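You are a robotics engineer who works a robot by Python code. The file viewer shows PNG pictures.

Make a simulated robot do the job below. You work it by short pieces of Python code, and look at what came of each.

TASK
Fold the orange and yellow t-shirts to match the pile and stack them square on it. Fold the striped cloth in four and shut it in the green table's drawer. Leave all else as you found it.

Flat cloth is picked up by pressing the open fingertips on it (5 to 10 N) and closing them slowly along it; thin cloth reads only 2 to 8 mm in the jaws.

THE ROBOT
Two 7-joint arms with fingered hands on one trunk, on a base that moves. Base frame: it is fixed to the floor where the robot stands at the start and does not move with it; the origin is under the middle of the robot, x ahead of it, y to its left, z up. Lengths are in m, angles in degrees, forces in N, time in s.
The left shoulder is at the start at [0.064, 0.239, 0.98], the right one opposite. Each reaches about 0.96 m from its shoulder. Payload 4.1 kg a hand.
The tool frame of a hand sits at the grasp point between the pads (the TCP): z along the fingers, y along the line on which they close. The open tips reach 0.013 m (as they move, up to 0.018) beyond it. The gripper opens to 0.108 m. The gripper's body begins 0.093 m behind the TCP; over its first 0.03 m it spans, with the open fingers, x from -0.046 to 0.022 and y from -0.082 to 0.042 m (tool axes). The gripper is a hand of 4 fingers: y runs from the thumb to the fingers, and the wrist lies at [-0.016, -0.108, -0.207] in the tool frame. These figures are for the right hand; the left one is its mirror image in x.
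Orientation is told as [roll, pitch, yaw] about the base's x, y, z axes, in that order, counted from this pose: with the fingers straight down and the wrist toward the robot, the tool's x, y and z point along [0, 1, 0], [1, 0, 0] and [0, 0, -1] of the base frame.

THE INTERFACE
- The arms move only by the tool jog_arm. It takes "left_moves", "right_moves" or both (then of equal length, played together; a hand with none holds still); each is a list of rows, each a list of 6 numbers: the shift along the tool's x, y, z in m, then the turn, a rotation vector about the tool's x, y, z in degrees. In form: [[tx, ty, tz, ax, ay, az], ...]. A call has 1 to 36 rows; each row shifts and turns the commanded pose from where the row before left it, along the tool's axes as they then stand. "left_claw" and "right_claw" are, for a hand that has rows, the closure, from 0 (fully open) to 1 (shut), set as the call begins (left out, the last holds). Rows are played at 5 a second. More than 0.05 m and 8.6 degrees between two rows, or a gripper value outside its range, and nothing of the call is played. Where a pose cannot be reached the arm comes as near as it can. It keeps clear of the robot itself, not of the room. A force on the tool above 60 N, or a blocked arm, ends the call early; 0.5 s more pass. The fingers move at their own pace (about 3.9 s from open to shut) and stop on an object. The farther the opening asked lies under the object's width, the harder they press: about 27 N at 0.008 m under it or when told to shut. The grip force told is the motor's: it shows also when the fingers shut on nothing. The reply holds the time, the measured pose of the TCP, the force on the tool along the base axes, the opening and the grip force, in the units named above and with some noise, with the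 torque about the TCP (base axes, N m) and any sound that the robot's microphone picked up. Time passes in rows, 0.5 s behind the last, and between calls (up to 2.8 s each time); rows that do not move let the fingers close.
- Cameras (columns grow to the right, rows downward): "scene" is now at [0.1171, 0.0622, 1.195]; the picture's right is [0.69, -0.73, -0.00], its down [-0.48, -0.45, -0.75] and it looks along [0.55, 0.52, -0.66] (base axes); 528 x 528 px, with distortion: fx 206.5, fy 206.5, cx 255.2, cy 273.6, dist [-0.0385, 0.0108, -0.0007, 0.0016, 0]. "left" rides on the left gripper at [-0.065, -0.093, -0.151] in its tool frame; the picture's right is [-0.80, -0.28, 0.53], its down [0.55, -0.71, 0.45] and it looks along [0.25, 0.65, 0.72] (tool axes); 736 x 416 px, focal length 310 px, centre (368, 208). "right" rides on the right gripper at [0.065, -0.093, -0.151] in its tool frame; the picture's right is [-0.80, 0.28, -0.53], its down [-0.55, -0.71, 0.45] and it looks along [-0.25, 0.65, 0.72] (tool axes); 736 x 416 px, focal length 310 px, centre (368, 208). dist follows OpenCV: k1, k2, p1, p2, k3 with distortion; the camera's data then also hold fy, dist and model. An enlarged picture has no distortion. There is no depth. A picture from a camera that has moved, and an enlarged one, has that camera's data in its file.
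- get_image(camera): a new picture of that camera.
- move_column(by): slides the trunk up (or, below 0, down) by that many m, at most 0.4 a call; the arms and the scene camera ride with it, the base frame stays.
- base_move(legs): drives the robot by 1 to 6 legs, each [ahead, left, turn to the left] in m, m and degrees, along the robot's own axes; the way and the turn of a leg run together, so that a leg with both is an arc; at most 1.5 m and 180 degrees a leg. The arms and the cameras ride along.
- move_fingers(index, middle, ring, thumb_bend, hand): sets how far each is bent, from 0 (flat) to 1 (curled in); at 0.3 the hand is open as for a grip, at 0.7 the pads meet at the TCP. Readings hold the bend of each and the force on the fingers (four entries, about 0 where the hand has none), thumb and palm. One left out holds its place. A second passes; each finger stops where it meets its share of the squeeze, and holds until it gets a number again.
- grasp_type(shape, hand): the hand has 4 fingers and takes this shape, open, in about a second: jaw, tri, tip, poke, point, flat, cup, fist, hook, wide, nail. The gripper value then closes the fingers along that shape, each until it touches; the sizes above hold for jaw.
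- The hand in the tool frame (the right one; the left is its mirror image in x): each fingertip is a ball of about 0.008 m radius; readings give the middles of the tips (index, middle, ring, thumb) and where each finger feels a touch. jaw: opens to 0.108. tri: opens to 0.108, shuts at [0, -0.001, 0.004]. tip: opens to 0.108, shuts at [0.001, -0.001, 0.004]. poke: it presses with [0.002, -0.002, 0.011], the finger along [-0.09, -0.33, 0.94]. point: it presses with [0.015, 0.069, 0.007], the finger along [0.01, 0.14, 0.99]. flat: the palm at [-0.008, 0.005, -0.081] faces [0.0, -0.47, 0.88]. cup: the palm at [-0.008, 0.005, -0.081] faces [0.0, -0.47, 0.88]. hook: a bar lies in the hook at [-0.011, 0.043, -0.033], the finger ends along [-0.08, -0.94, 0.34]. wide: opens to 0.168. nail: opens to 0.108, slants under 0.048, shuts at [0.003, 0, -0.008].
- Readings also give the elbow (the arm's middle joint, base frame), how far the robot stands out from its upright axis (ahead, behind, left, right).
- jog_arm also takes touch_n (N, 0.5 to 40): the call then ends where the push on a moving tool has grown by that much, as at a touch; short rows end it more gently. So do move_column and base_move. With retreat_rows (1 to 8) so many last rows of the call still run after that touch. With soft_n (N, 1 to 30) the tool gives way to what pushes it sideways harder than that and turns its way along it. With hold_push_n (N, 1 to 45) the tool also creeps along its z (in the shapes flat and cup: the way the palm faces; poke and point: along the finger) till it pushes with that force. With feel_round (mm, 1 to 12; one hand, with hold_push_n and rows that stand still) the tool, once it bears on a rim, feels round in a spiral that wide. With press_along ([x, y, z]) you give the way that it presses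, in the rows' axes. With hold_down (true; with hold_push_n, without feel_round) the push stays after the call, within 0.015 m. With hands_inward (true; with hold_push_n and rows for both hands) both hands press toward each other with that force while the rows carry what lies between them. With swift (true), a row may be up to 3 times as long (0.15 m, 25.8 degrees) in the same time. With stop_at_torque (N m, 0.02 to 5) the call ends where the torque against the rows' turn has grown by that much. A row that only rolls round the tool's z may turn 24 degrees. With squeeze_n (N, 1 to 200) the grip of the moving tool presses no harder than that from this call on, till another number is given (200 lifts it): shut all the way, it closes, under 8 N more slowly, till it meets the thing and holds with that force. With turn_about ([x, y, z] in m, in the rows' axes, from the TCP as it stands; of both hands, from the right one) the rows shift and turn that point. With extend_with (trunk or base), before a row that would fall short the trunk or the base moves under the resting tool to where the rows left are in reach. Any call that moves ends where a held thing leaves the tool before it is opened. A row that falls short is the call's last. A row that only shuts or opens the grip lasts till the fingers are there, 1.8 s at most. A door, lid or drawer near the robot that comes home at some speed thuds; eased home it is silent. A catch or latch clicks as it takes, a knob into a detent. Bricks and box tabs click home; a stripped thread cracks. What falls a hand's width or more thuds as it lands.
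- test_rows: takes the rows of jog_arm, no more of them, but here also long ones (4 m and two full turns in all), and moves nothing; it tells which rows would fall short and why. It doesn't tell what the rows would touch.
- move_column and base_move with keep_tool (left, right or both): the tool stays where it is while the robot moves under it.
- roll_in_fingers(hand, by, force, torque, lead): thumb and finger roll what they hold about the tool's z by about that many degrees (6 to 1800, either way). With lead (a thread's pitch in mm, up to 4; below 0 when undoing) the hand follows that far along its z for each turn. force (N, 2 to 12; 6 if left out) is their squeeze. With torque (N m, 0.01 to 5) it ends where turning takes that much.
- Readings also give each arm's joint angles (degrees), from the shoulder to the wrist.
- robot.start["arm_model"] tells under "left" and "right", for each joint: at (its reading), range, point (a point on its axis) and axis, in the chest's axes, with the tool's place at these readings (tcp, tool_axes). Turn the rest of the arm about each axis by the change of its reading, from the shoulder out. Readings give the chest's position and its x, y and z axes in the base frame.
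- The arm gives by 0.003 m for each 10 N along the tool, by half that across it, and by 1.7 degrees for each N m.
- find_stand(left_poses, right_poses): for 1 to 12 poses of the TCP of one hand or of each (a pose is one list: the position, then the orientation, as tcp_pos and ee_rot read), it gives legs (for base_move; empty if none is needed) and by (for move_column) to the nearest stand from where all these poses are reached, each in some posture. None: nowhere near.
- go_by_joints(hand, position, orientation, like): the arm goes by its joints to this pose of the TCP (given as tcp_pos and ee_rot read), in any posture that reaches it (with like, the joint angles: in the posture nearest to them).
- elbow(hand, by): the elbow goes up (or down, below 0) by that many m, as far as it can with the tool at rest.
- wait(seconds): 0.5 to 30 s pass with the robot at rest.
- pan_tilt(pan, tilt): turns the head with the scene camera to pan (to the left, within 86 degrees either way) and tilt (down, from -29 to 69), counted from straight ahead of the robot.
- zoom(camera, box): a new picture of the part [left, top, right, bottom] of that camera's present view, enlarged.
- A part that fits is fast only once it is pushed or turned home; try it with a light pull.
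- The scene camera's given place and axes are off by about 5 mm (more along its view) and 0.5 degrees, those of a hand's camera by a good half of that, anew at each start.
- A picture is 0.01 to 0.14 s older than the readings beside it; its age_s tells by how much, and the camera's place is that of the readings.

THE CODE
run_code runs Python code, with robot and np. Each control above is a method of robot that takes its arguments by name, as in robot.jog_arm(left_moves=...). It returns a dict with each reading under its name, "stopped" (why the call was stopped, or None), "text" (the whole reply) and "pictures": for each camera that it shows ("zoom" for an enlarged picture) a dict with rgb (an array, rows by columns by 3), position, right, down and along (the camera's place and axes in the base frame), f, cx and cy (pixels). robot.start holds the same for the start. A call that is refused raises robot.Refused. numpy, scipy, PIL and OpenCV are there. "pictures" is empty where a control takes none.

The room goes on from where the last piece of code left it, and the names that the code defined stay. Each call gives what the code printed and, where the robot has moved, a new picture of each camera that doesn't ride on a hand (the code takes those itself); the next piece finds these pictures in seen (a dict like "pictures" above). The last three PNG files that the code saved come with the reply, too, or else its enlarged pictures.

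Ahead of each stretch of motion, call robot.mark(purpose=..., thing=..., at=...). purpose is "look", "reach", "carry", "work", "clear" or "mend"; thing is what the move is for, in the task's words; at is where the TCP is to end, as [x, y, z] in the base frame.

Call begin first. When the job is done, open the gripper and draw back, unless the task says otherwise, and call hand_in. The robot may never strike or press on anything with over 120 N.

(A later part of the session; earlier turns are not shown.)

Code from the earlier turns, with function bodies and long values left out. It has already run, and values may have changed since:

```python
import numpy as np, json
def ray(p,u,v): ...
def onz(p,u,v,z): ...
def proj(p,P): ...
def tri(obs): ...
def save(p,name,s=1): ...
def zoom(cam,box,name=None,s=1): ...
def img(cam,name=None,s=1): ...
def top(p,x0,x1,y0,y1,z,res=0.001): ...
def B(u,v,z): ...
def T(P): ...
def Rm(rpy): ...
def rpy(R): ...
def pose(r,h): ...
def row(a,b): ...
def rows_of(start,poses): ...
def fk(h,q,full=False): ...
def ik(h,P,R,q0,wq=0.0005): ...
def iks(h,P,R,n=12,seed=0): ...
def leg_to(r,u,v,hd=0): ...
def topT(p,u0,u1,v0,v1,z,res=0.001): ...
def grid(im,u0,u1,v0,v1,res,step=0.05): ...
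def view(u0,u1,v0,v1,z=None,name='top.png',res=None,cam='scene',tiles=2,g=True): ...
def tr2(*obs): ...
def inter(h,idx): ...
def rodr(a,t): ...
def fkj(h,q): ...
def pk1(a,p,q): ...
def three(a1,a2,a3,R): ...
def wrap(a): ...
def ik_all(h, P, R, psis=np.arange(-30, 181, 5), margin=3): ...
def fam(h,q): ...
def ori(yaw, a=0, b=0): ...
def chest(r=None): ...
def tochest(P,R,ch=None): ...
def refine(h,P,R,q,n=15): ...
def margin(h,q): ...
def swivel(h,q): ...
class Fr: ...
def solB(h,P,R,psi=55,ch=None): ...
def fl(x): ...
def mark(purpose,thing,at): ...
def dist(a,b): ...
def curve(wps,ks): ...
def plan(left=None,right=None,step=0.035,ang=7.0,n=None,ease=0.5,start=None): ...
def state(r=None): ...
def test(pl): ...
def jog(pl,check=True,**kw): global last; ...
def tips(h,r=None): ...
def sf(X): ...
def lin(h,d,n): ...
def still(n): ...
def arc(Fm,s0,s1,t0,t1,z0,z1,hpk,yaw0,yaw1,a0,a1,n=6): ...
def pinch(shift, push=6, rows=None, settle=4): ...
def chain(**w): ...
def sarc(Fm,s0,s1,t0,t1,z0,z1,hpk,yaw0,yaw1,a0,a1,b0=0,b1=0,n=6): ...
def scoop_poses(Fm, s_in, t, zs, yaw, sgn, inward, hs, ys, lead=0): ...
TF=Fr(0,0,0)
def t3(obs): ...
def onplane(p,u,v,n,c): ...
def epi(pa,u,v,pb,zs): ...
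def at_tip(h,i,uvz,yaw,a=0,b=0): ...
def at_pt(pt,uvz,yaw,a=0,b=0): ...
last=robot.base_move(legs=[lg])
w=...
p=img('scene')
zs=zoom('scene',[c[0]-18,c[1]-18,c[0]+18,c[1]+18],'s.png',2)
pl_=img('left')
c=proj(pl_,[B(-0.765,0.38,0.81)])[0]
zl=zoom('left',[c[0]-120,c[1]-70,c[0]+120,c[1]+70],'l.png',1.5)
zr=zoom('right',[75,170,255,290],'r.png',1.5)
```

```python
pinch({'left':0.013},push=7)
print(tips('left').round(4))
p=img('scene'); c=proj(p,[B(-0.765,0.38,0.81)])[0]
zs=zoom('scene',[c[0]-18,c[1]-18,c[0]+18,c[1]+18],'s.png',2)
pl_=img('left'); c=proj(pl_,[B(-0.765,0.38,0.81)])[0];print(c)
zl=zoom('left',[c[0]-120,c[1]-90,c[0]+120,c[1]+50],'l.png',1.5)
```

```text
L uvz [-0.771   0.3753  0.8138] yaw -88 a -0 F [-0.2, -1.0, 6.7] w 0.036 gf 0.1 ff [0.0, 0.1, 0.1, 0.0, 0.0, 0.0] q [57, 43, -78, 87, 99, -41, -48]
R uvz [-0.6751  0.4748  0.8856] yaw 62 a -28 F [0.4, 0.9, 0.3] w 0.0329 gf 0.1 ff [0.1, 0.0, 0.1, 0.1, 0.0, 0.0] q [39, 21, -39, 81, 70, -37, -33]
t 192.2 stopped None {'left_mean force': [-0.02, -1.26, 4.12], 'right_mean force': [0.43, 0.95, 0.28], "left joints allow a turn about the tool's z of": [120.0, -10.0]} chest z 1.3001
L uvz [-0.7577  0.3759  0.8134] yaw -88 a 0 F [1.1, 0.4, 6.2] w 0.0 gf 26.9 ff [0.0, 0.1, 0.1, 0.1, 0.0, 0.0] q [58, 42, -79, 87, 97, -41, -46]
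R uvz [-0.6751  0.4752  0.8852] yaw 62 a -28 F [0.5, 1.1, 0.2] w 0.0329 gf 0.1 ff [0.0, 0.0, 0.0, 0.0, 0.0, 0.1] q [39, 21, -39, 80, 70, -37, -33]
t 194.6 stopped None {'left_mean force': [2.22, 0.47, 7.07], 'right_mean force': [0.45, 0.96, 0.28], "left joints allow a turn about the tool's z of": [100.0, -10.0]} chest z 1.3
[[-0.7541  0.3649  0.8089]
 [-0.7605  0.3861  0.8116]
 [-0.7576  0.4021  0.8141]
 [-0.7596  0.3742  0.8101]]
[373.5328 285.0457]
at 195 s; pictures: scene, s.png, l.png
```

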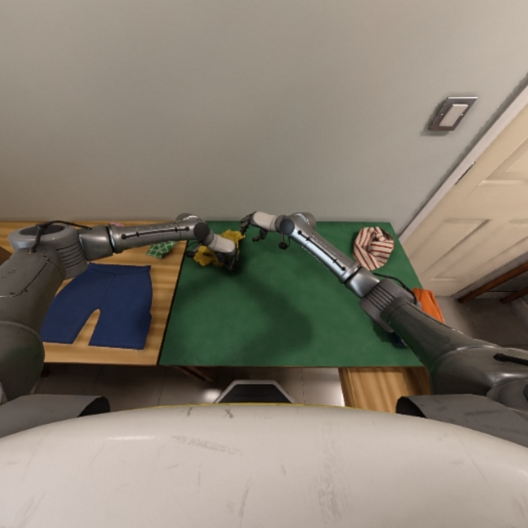

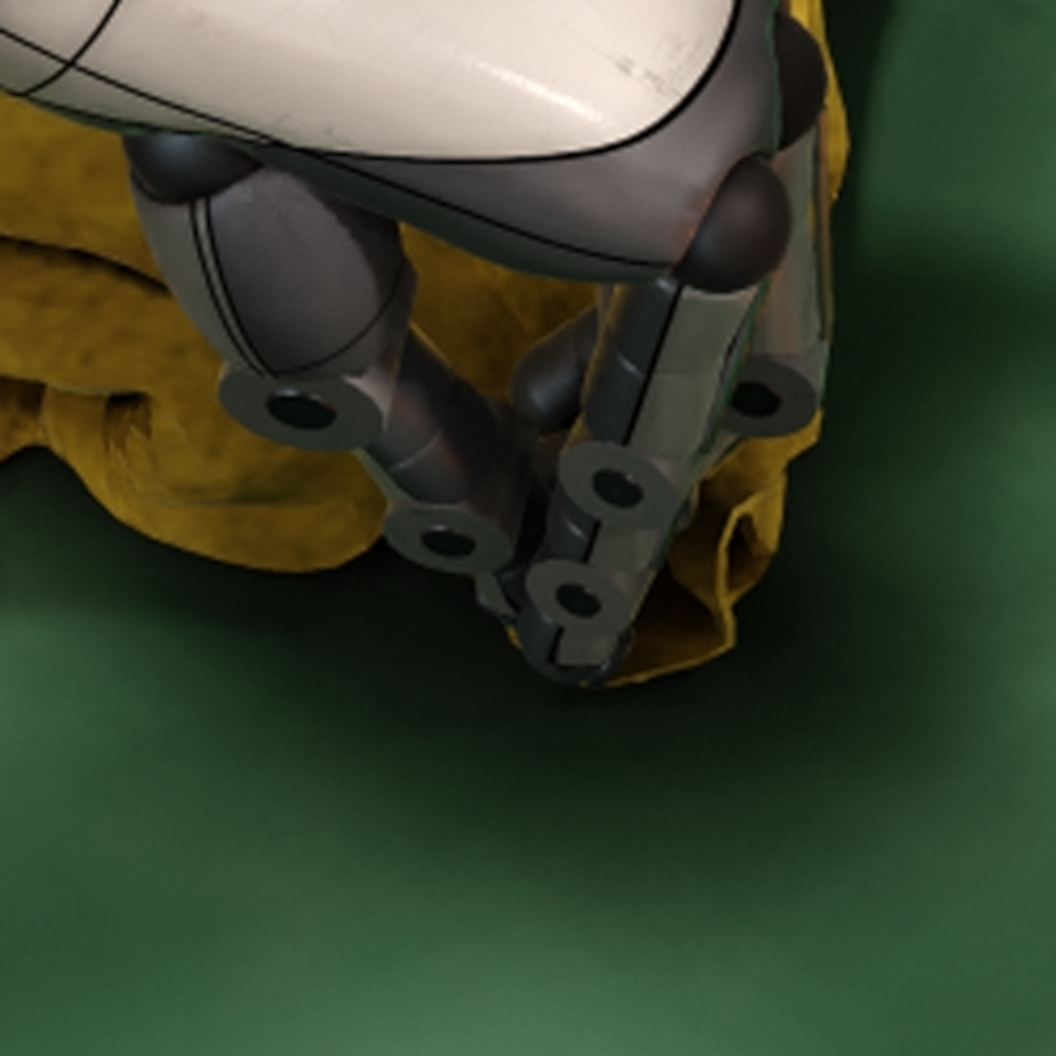

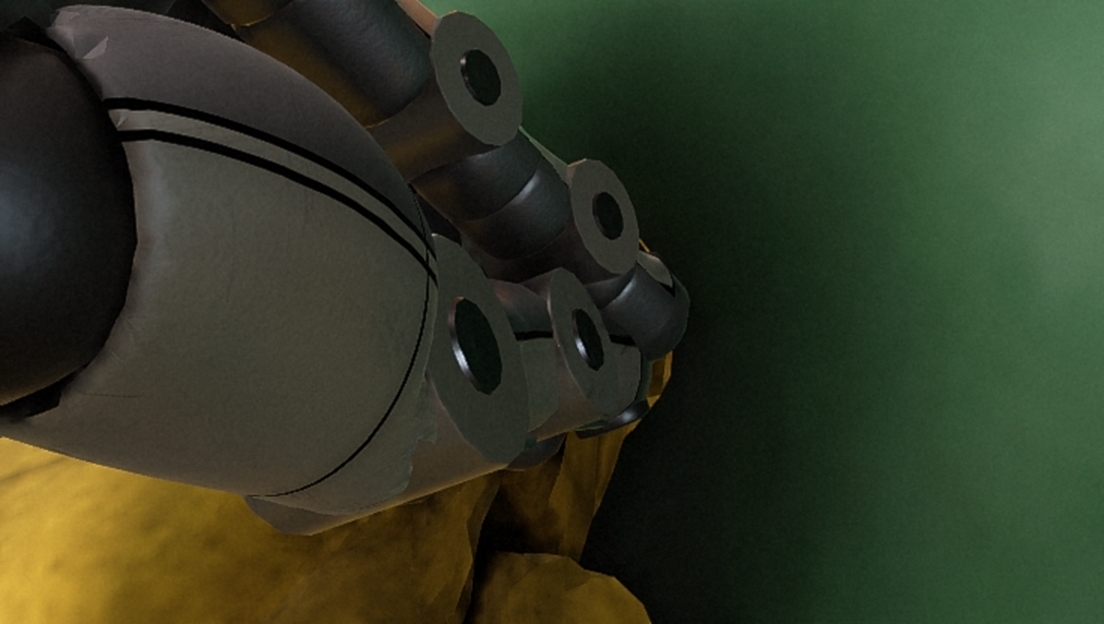

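```python
w=[TF.pose(-0.764,0.374,0.84,-88,0),TF.pose(-0.776,0.380,0.875,-85,0)]
mark('work','yellow t-shirt',w[-1])
jog(plan(left=w,step=0.015))
zr=zoom('right',[75,110,345,290],'r.png',1.5)
p=img('scene'); c=proj(p,[B(-0.77,0.40,0.84)])[0]
zs=zoom('scene',[c[0]-25,c[1]-25,c[0]+25,c[1]+25],'s.png',2)
```

```text
5 rows: ok
L uvz [-0.7763  0.3801  0.8718] yaw -85 a -0 F [1.9, -1.2, -0.6] w 0.0 gf 3.3 ff [0.1, 0.0, 0.0, 0.0, 0.1, 0.0] q [60, 48, -77, 94, 97, -42, -39]
R uvz [-0.6752  0.4755  0.885 ] yaw 62 a -28 F [0.3, 1.5, 0.5] w 0.0329 gf 0.1 ff [0.0, 0.0, 0.0, 0.1, 0.1, 0.0] q [39, 21, -39, 81, 70, -37, -33]
t 196.3 stopped None {"left joints allow a turn about the tool's z of": [150.0, -180.0]} chest z 1.3
at 197 s; pictures: scene, r.png, s.png
```

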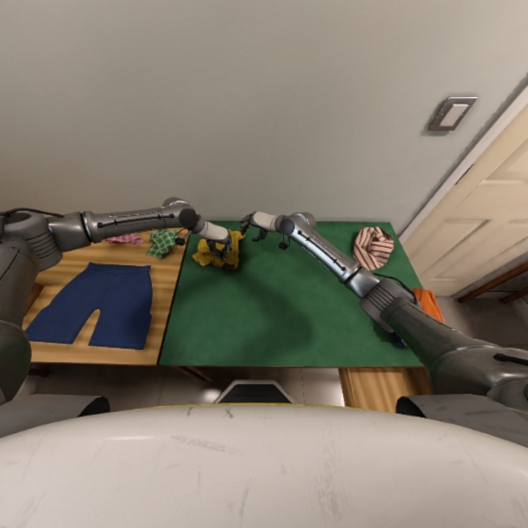

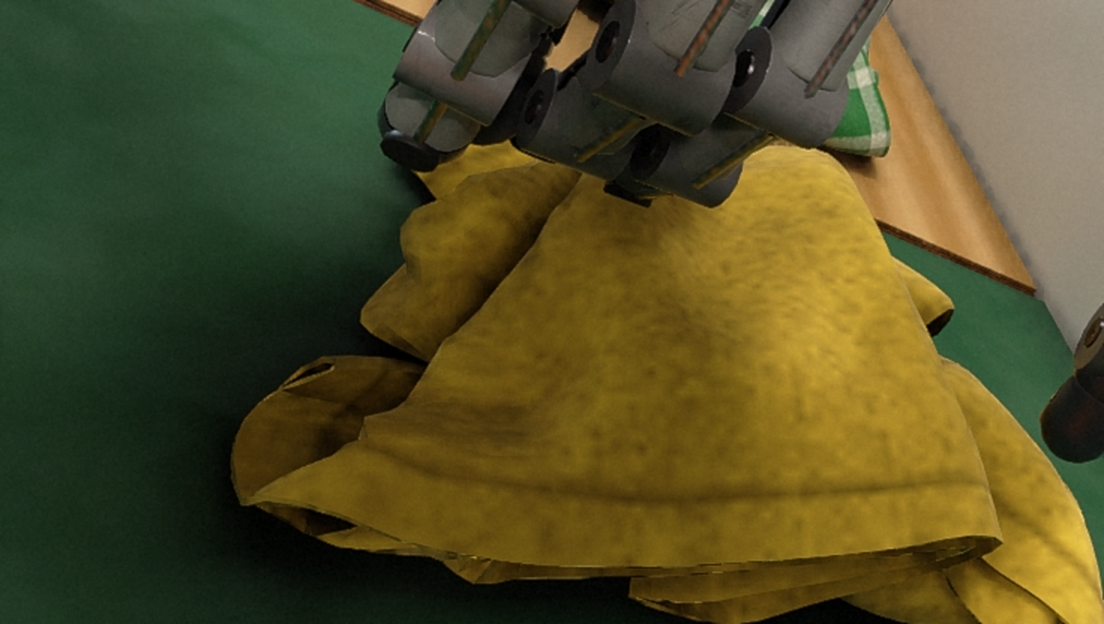

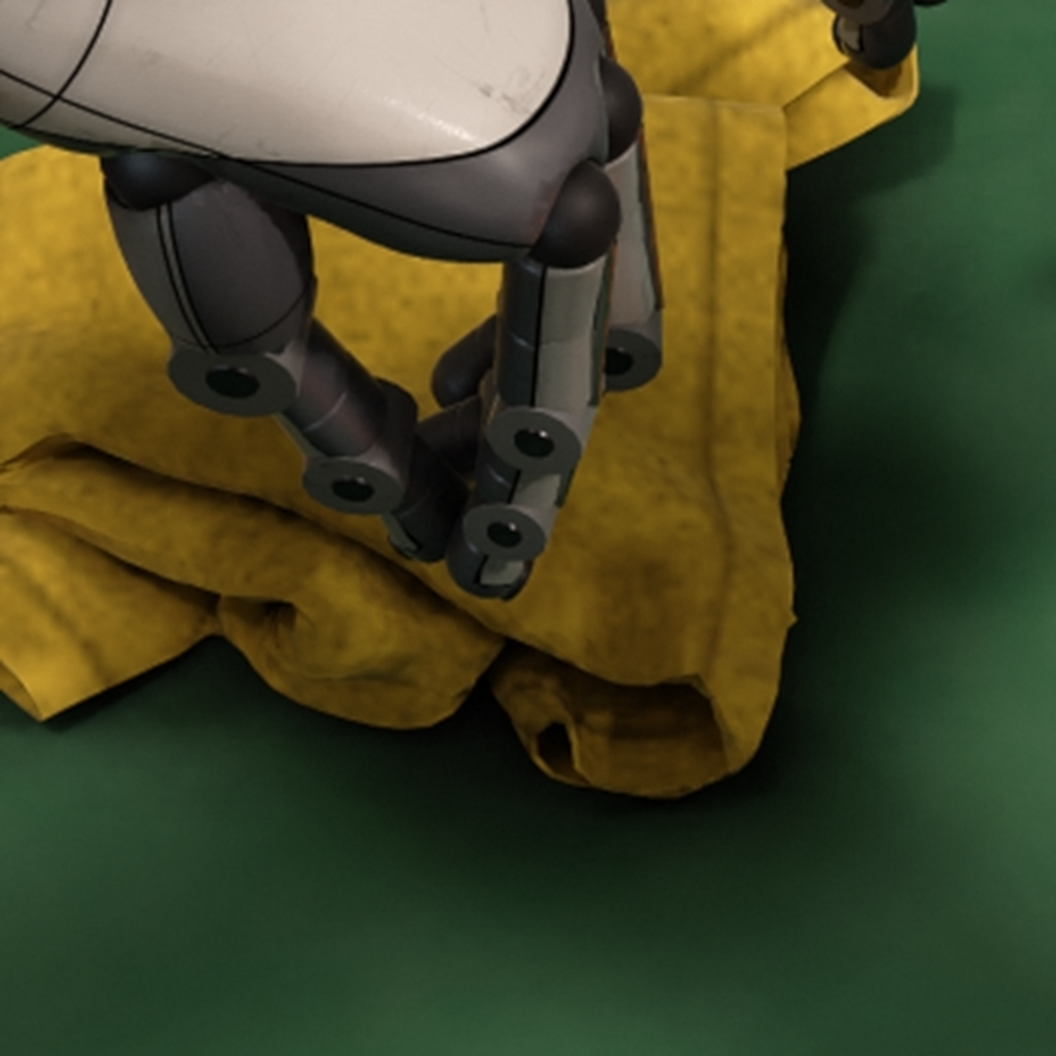

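```python
print(last['text'])
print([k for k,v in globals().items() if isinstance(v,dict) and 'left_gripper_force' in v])
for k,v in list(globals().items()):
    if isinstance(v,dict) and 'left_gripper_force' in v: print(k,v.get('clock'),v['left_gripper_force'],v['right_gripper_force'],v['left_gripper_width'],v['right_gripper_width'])
```

```text
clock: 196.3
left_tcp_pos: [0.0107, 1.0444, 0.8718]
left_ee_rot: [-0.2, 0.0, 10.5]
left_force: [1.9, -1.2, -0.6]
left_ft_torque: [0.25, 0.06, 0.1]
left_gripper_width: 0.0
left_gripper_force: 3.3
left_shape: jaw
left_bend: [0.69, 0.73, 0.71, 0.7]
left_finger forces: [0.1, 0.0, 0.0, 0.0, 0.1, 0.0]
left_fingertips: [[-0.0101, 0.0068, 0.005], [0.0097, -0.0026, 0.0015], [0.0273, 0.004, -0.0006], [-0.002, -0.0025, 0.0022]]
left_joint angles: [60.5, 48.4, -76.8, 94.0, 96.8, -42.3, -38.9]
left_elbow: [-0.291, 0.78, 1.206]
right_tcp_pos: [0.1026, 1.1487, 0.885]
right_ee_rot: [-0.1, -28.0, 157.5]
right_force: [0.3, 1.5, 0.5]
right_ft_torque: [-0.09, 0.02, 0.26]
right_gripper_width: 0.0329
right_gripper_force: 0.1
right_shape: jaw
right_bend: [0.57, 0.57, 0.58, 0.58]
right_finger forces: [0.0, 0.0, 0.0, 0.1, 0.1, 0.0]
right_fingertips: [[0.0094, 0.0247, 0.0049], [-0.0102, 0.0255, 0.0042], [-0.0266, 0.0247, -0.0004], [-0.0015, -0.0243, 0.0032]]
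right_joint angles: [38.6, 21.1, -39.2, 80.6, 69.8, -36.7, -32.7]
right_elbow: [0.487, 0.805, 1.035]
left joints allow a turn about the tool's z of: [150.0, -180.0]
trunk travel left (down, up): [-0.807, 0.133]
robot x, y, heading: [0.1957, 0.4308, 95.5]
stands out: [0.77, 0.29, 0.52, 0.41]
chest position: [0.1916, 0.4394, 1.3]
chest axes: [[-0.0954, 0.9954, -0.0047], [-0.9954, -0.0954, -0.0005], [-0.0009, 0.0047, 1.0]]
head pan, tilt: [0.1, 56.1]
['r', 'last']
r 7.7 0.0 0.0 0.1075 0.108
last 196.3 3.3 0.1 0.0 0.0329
at 197 s; pictures: none, as the robot has not moved
```

```python
p=img('scene'); c=proj(p,[B(-0.75,0.41,0.81)])[0]
zs=zoom('scene',[c[0]-18,c[1]-18,c[0]+18,c[1]+18],'s.png',2)
pl_=img('left'); c=proj(pl_,[B(-0.755,0.38,0.81)])[0];print(c)
zl=zoom('left',[c[0]-100,c[1]-70,c[0]+100,c[1]+45],'l.png',1.5)
zr=zoom('right',[95,190,295,300],'r.png',1.5)
print(T(zs['position']),T(zl['position']),T(zr['position']))
```

```text
[408.8977 269.4256]
[-0.6528 -0.1153  1.495 ] [-0.8642  0.3084  1.0236] [-0.5702  0.3464  0.9746]
at 197 s; pictures: s.png, l.png, r.png
```

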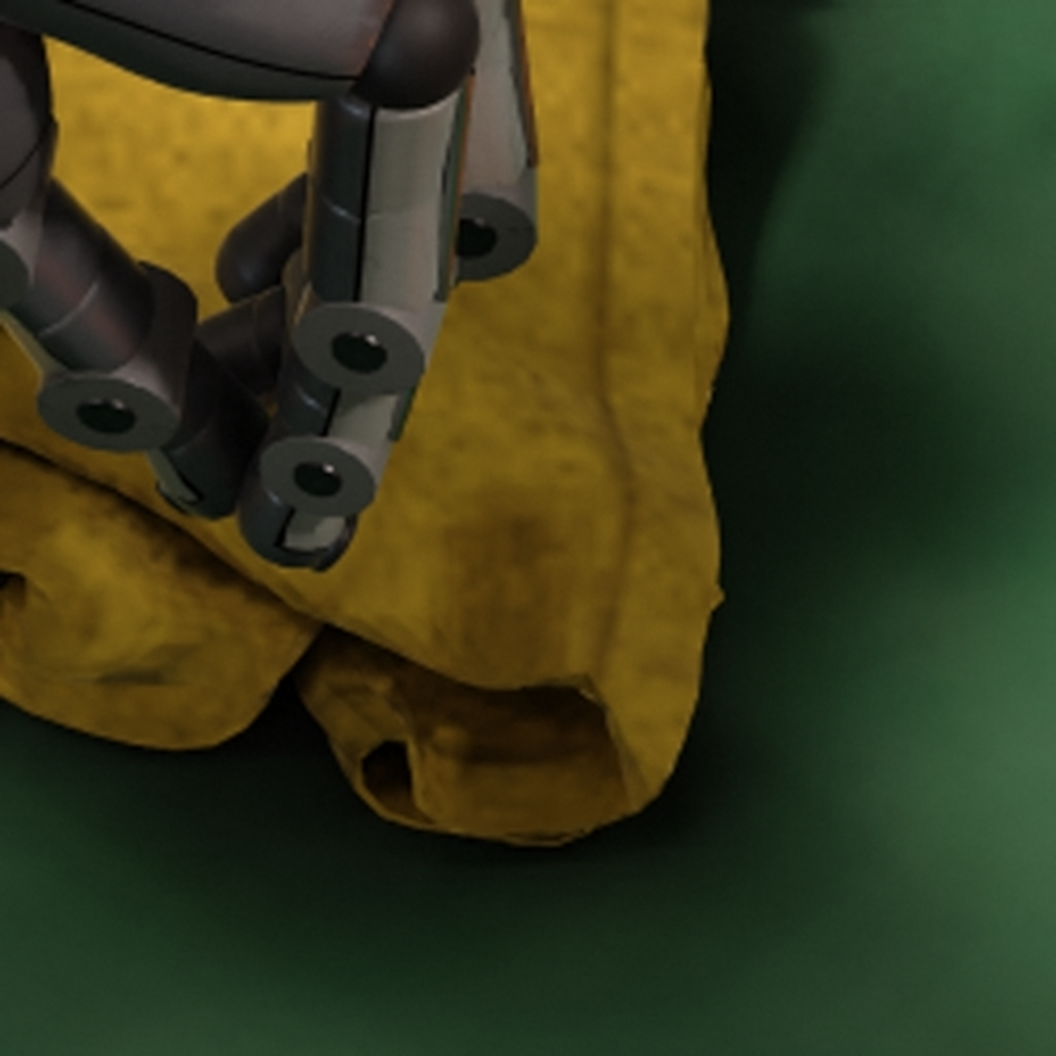

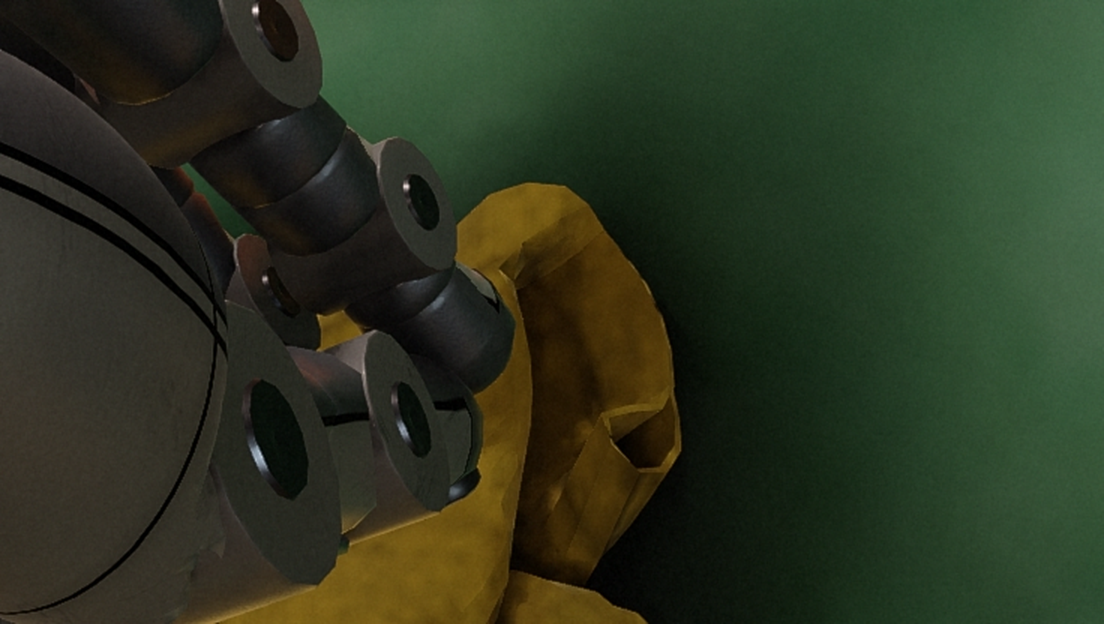

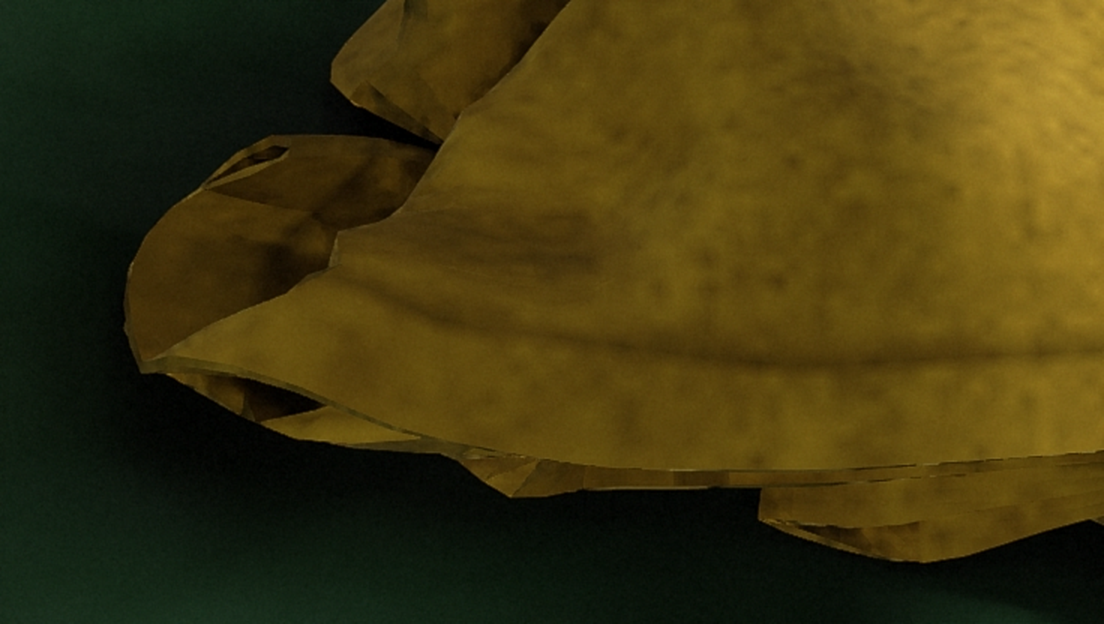

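```python
print('tip',t3([(zs,405/2,742/2),(zl,605/1.5,412/1.5),(zr,290/1.5,148/1.5)]))
print('pointy',t3([(zs,723/2,597/2),(zr,514/1.5,497/1.5)]))
print('curl',t3([(zs,640/2,810/2),(zr,143/1.5,372/1.5)]))
print('over',t3([(zs,585/2,683/2),(zr,337/1.5,232/1.5)]))
def edge_hit(pa,pts,pb,x,y):
    # ray of pb against the polyline pts seen by pa
    best=None;o=np.array(pb['position']);d=ray(pb,x,y)
    for s in np.arange(0.1,0.5,0.0005):
        X=o+d*s;q=proj(pa,[X])[0]
        for a,b in zip(pts[:-1],pts[1:]):
            a=np.array(a,float);b=np.array(b,float);t=np.clip((q-a)@(b-a)/((b-a)@(b-a)),0,1);e=np.linalg.norm(a+t*(b-a)-q)
            if best is None or e<best[0]: best=(e,T(X).round(4))
    return best
E=[(x/2,y/2) for x,y in [(660,795),(690,720),(705,640),(718,570),(712,500),(698,430),(695,330),(702,220),(708,100),(712,0)]]
for x,y in [(250,372),(350,412),(450,442),(560,462),(700,471),(850,468),(1000,458)]:
    print((x,y),edge_hit(zs,E,zr,x/1.5,y/1.5))
E2=[(x/2,y/2) for x,y in [(700,425),(715,385),(729,330),(722,270),(708,200)]]
for x,y in [(760,520),(850,550),(925,562),(1050,530)]:
    print('C',(x,y),edge_hit(zs,E2,zr,x/1.5,y/1.5))
```

```text
tip (array([-0.7653,  0.3754,  0.8131]), array([0.0019, 0.0023, 0.0029]))
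pointy (array([-0.7251,  0.4081,  0.8027]), array([0.0006, 0.0006]))
curl (array([-0.7349,  0.3704,  0.8031]), array([0.0006, 0.0006]))
over (array([-0.7422,  0.381 ,  0.8207]), array([0.0019, 0.0019]))
(250, 372) (np.float64(0.1185581013346597), array([-0.7271,  0.3782,  0.8143]))
(350, 412) (np.float64(0.1586752356908493), array([-0.7266,  0.3886,  0.8113]))
(450, 442) (np.float64(0.0821542951346674), array([-0.7258,  0.3991,  0.81  ]))
(560, 462) (np.float64(0.09690151033430223), array([-0.7255,  0.411 ,  0.8098]))
(700, 471) (np.float64(0.011599462806615744), array([-0.7283,  0.4279,  0.809 ]))
(850, 468) (np.float64(0.4662199165376879), array([-0.7301,  0.4465,  0.812 ]))
(1000, 458) (np.float64(0.4391462404368681), array([-0.7298,  0.4649,  0.8189]))
C (760, 520) (np.float64(3.041281485472622), array([-0.7297,  0.4398,  0.8003]))
C (850, 550) (np.float64(0.13492116211323282), array([-0.7279,  0.4529,  0.7989]))
C (925, 562) (np.float64(0.2787986446529682), array([-0.7273,  0.4637,  0.7993]))
C (1050, 530) (np.float64(3.2444953574321165), array([-0.7307,  0.4808,  0.8057]))
at 197 s; pictures: none, as the robot has not moved
```

```python
w=[TF.pose(-0.748,0.384,0.866,-88,4),TF.pose(-0.733,0.386,0.843,-90,6),TF.pose(-0.733,0.386,0.820,-90,6)]
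mark('mend','yellow t-shirt',w[-1])
jog(plan(left=w,step=0.011),left_claw=0.65)
print(tips('left').round(4))
pinch({'left':-0.012},push=7)
print(tips('left').round(4))
p=img('scene'); c=proj(p,[B(-0.745,0.39,0.81)])[0]
zs=zoom('scene',[c[0]-18,c[1]-18,c[0]+18,c[1]+18],'s.png',2)
pl_=img('left'); c=proj(pl_,[B(-0.745,0.385,0.81)])[0];print(c)
zl=zoom('left',[c[0]-120,c[1]-70,c[0]+120,c[1]+70],'l.png',1.5)
zr=zoom('right',[75,170,315,310],'r.png',1.5)
```

```text
9 rows: ok
L uvz [-0.7327  0.3852  0.8208] yaw -90 a 6 F [0.3, 0.0, 0.1] w 0.0394 gf 0.1 ff [0.0, 0.0, 0.1, 0.1, 0.0, 0.0] q [62, 38, -82, 85, 92, -45, -40]
R uvz [-0.6749  0.4754  0.8851] yaw 62 a -28 F [0.3, 1.5, 0.5] w 0.0329 gf 0.0 ff [0.1, 0.0, 0.0, 0.1, 0.0, 0.1] q [39, 21, -39, 81, 70, -37, -33]
t 199.0 stopped None {"left joints allow a turn about the tool's z of": [70.0, -150.0]} chest z 1.3
[[-0.7068  0.3759  0.8141]
 [-0.7061  0.3956  0.8141]
 [-0.7066  0.4124  0.8173]
 [-0.7598  0.3876  0.8207]]
L uvz [-0.7327  0.3856  0.814 ] yaw -90 a 6 F [1.5, -2.3, 11.4] w 0.0394 gf 0.1 ff [9.6, 0.9, 0.0, 0.0, 0.0, 0.1] q [61, 37, -81, 83, 93, -45, -41]
R uvz [-0.6747  0.4748  0.8854] yaw 62 a -28 F [0.1, 1.6, 0.3] w 0.0329 gf 0.1 ff [0.0, 0.0, 0.0, 0.0, 0.0, 0.0] q [39, 21, -39, 80, 70, -37, -33]
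t 200.3 stopped None {'left_mean force': [0.62, -0.71, 4.04], 'left_touch': [[-0.0102, 0.0259, 0.0121], [0.0139, 0.024, 0.0128], None, None], 'right_mean force': [0.24, 1.54, 0.45], "left joints allow a turn about the tool's z of": [70.0, -150.0]} chest z 1.3002
L uvz [-0.7463  0.3862  0.8131] yaw -90 a 6 F [1.0, -1.7, 5.6] w 0.0 gf 26.4 ff [0.1, 0.1, 0.1, 0.1, 0.0, 0.1] q [61, 38, -81, 84, 93, -45, -42]
R uvz [-0.6752  0.4751  0.8853] yaw 62 a -28 F [0.0, 1.7, 0.7] w 0.0329 gf 0.0 ff [0.1, 0.0, 0.1, 0.0, 0.0, 0.0] q [39, 21, -39, 80, 70, -37, -33]
t 202.8 stopped None {'left_mean force': [1.98, -0.6, 6.16], 'right_mean force': [0.06, 1.76, 0.7], "left joints allow a turn about the tool's z of": [70.0, -160.0]} chest z 1.3
[[-0.7449  0.3777  0.8092]
 [-0.7437  0.3979  0.8083]
 [-0.7464  0.4131  0.8132]
 [-0.7588  0.3859  0.8105]]
[376.3194 267.8045]
at 205 s; pictures: scene, s.png, l.png, r.png
```

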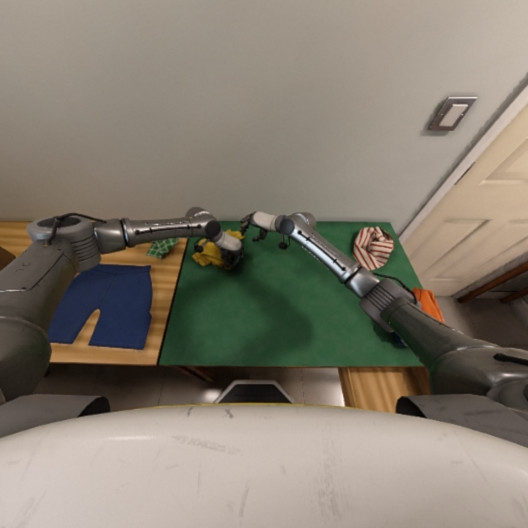

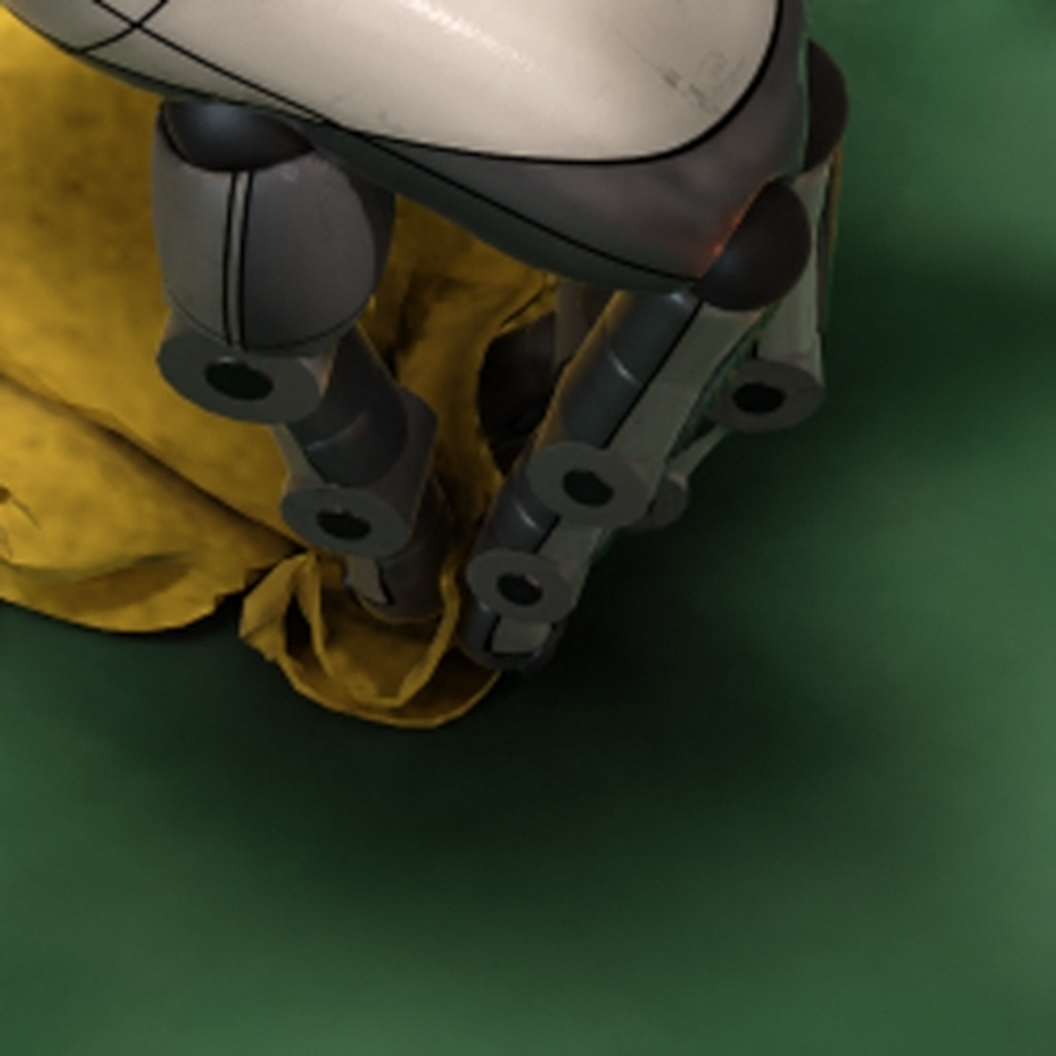

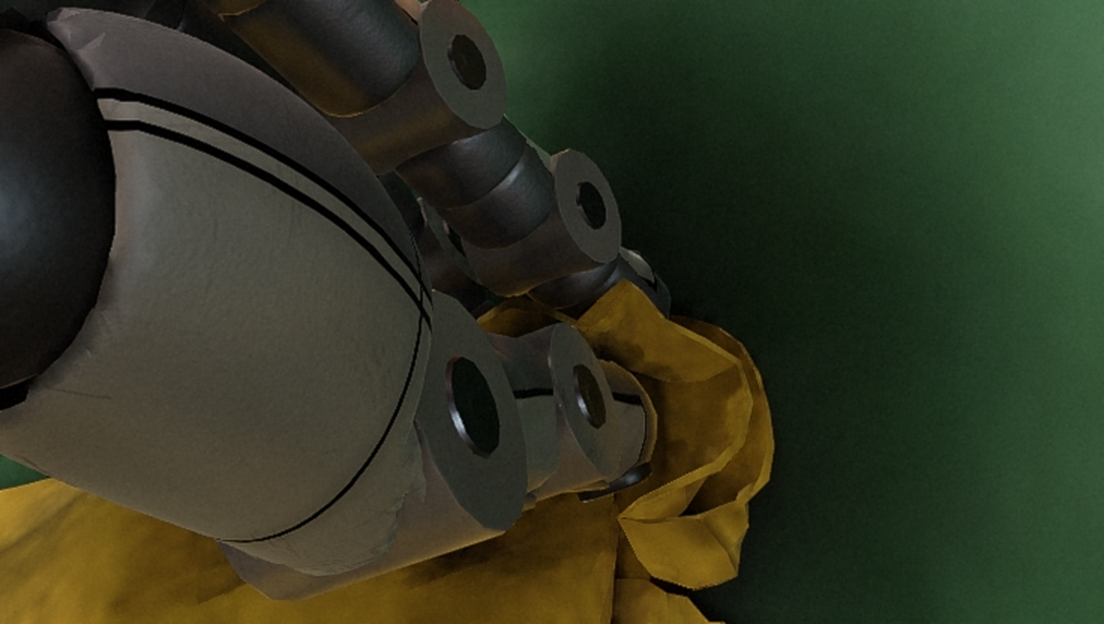

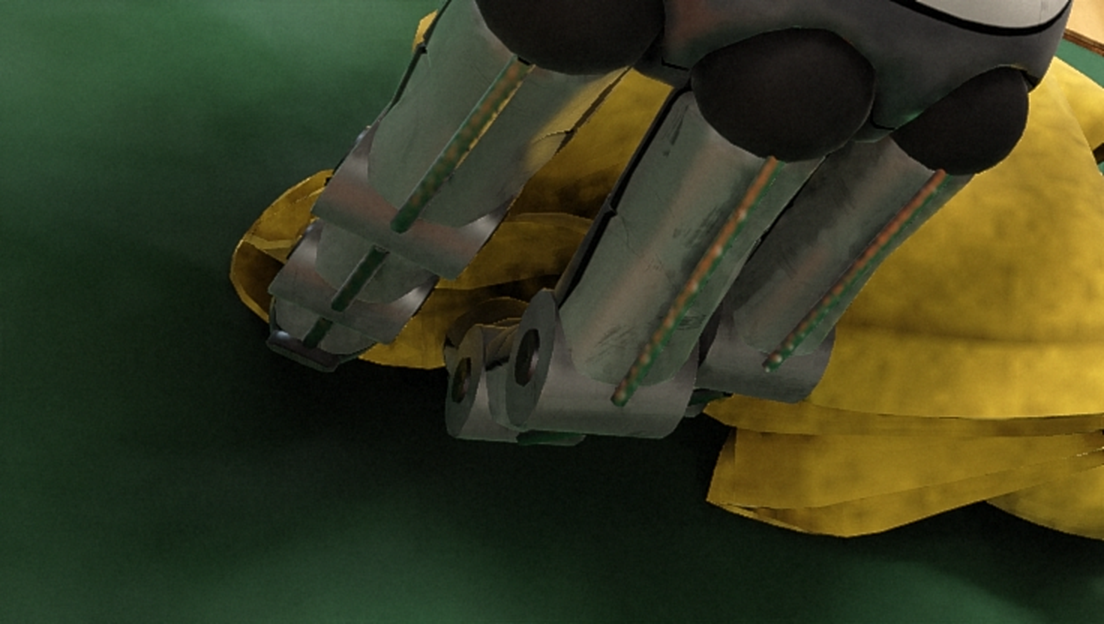

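```python
w=[TF.pose(-0.755,0.392,0.85,-88,4),TF.pose(-0.785,0.42,0.905,-80,0),TF.pose(-0.818,0.455,0.935,-75,0)]
mark('work','yellow t-shirt',w[-1])
jog(plan(left=w,step=0.022))
zr=img('right','r.png',1.5)
p=img('scene'); c=proj(p,[B(-0.77,0.45,0.85)])[0]
zs=zoom('scene',[c[0]-35,c[1]-35,c[0]+35,c[1]+35],'s.png',2)
zl=img('left','l.png',1.5)
```

```text
9 rows: ok
L uvz [-0.8181  0.4547  0.9327] yaw -75 a -0 F [1.2, -0.8, -1.6] w 0.0 gf 27.1 ff [0.0, 0.0, 0.0, 0.1, 0.0, 0.0] q [65, 49, -71, 84, 103, -48, -39]
R uvz [-0.6753  0.4754  0.885 ] yaw 62 a -28 F [0.5, 1.1, 0.2] w 0.0329 gf 0.1 ff [0.0, 0.1, 0.0, 0.0, 0.0, 0.1] q [39, 21, -39, 81, 70, -37, -33]
t 208.1 stopped None {"left joints allow a turn about the tool's z of": [70.0, -200.0]} chest z 1.2995
at 208 s; pictures: scene, r.png, s.png, l.png
```

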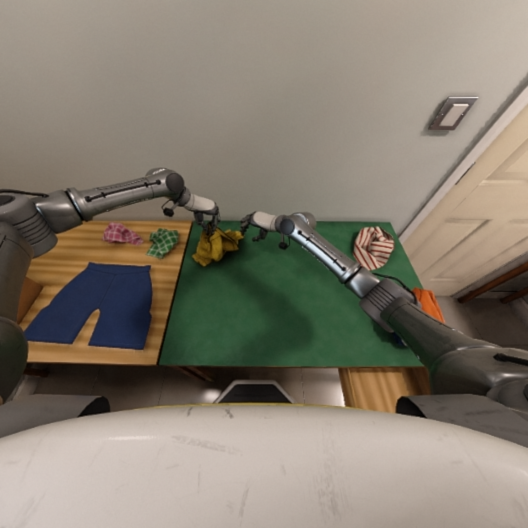

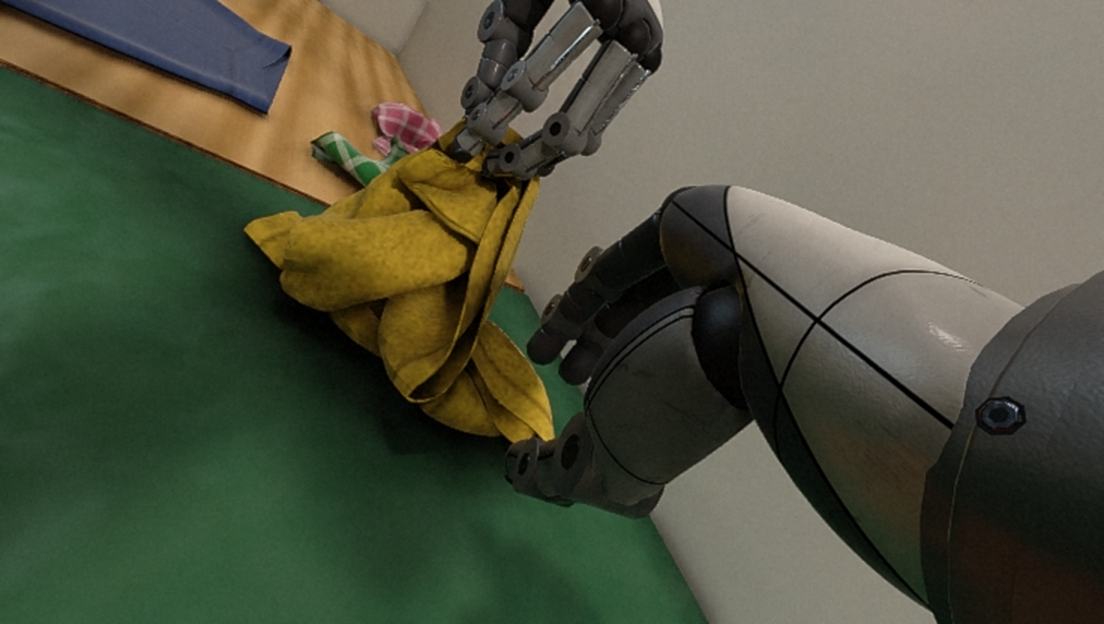

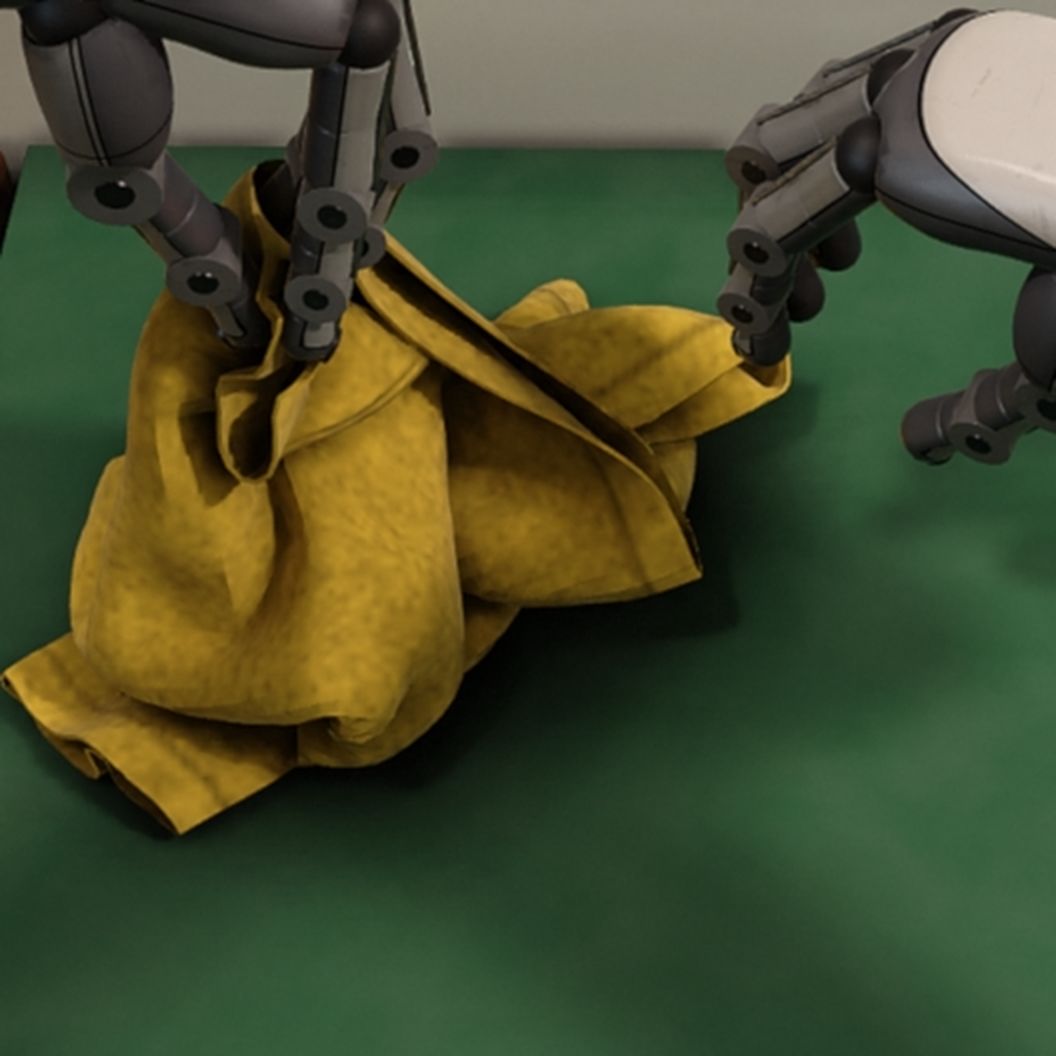

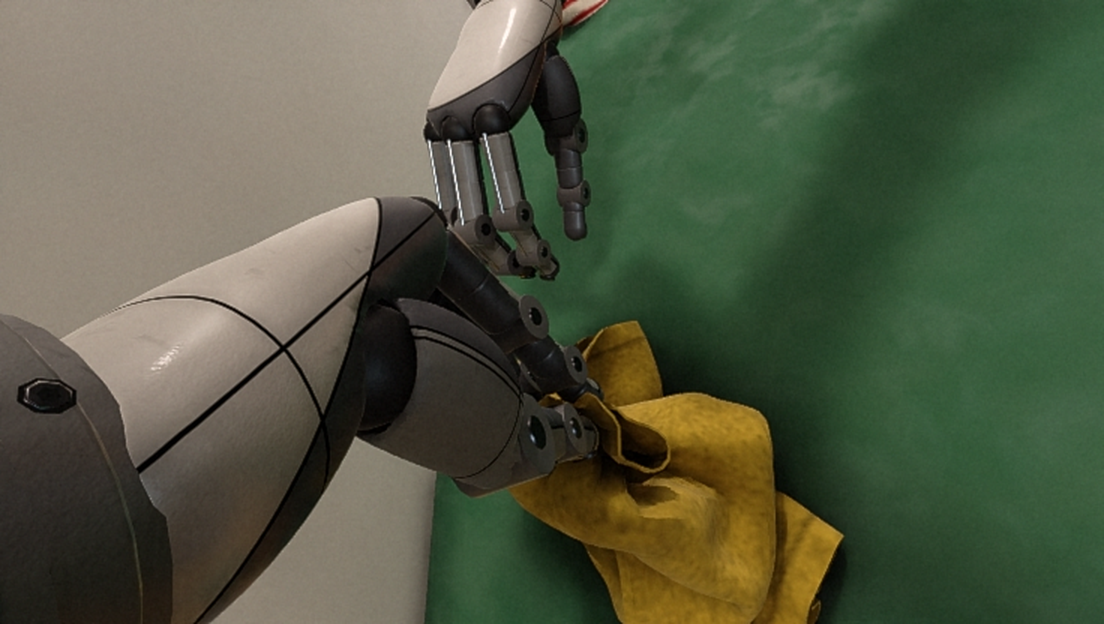

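```python
zs=zoom('scene',[222,232,250,260],'s.png',2)
zr=zoom('right',[220,170,380,300],'r.png',1.5)
zl=zoom('left',[360,190,480,290],'l.png',1.5)
print(tips('right').round(4))
```

```text
[[-0.701   0.4783  0.8923]
 [-0.6922  0.4959  0.8933]
 [-0.682   0.509   0.897 ]
 [-0.6569  0.4674  0.8708]]
at 208 s; pictures: s.png, r.png, l.png
```

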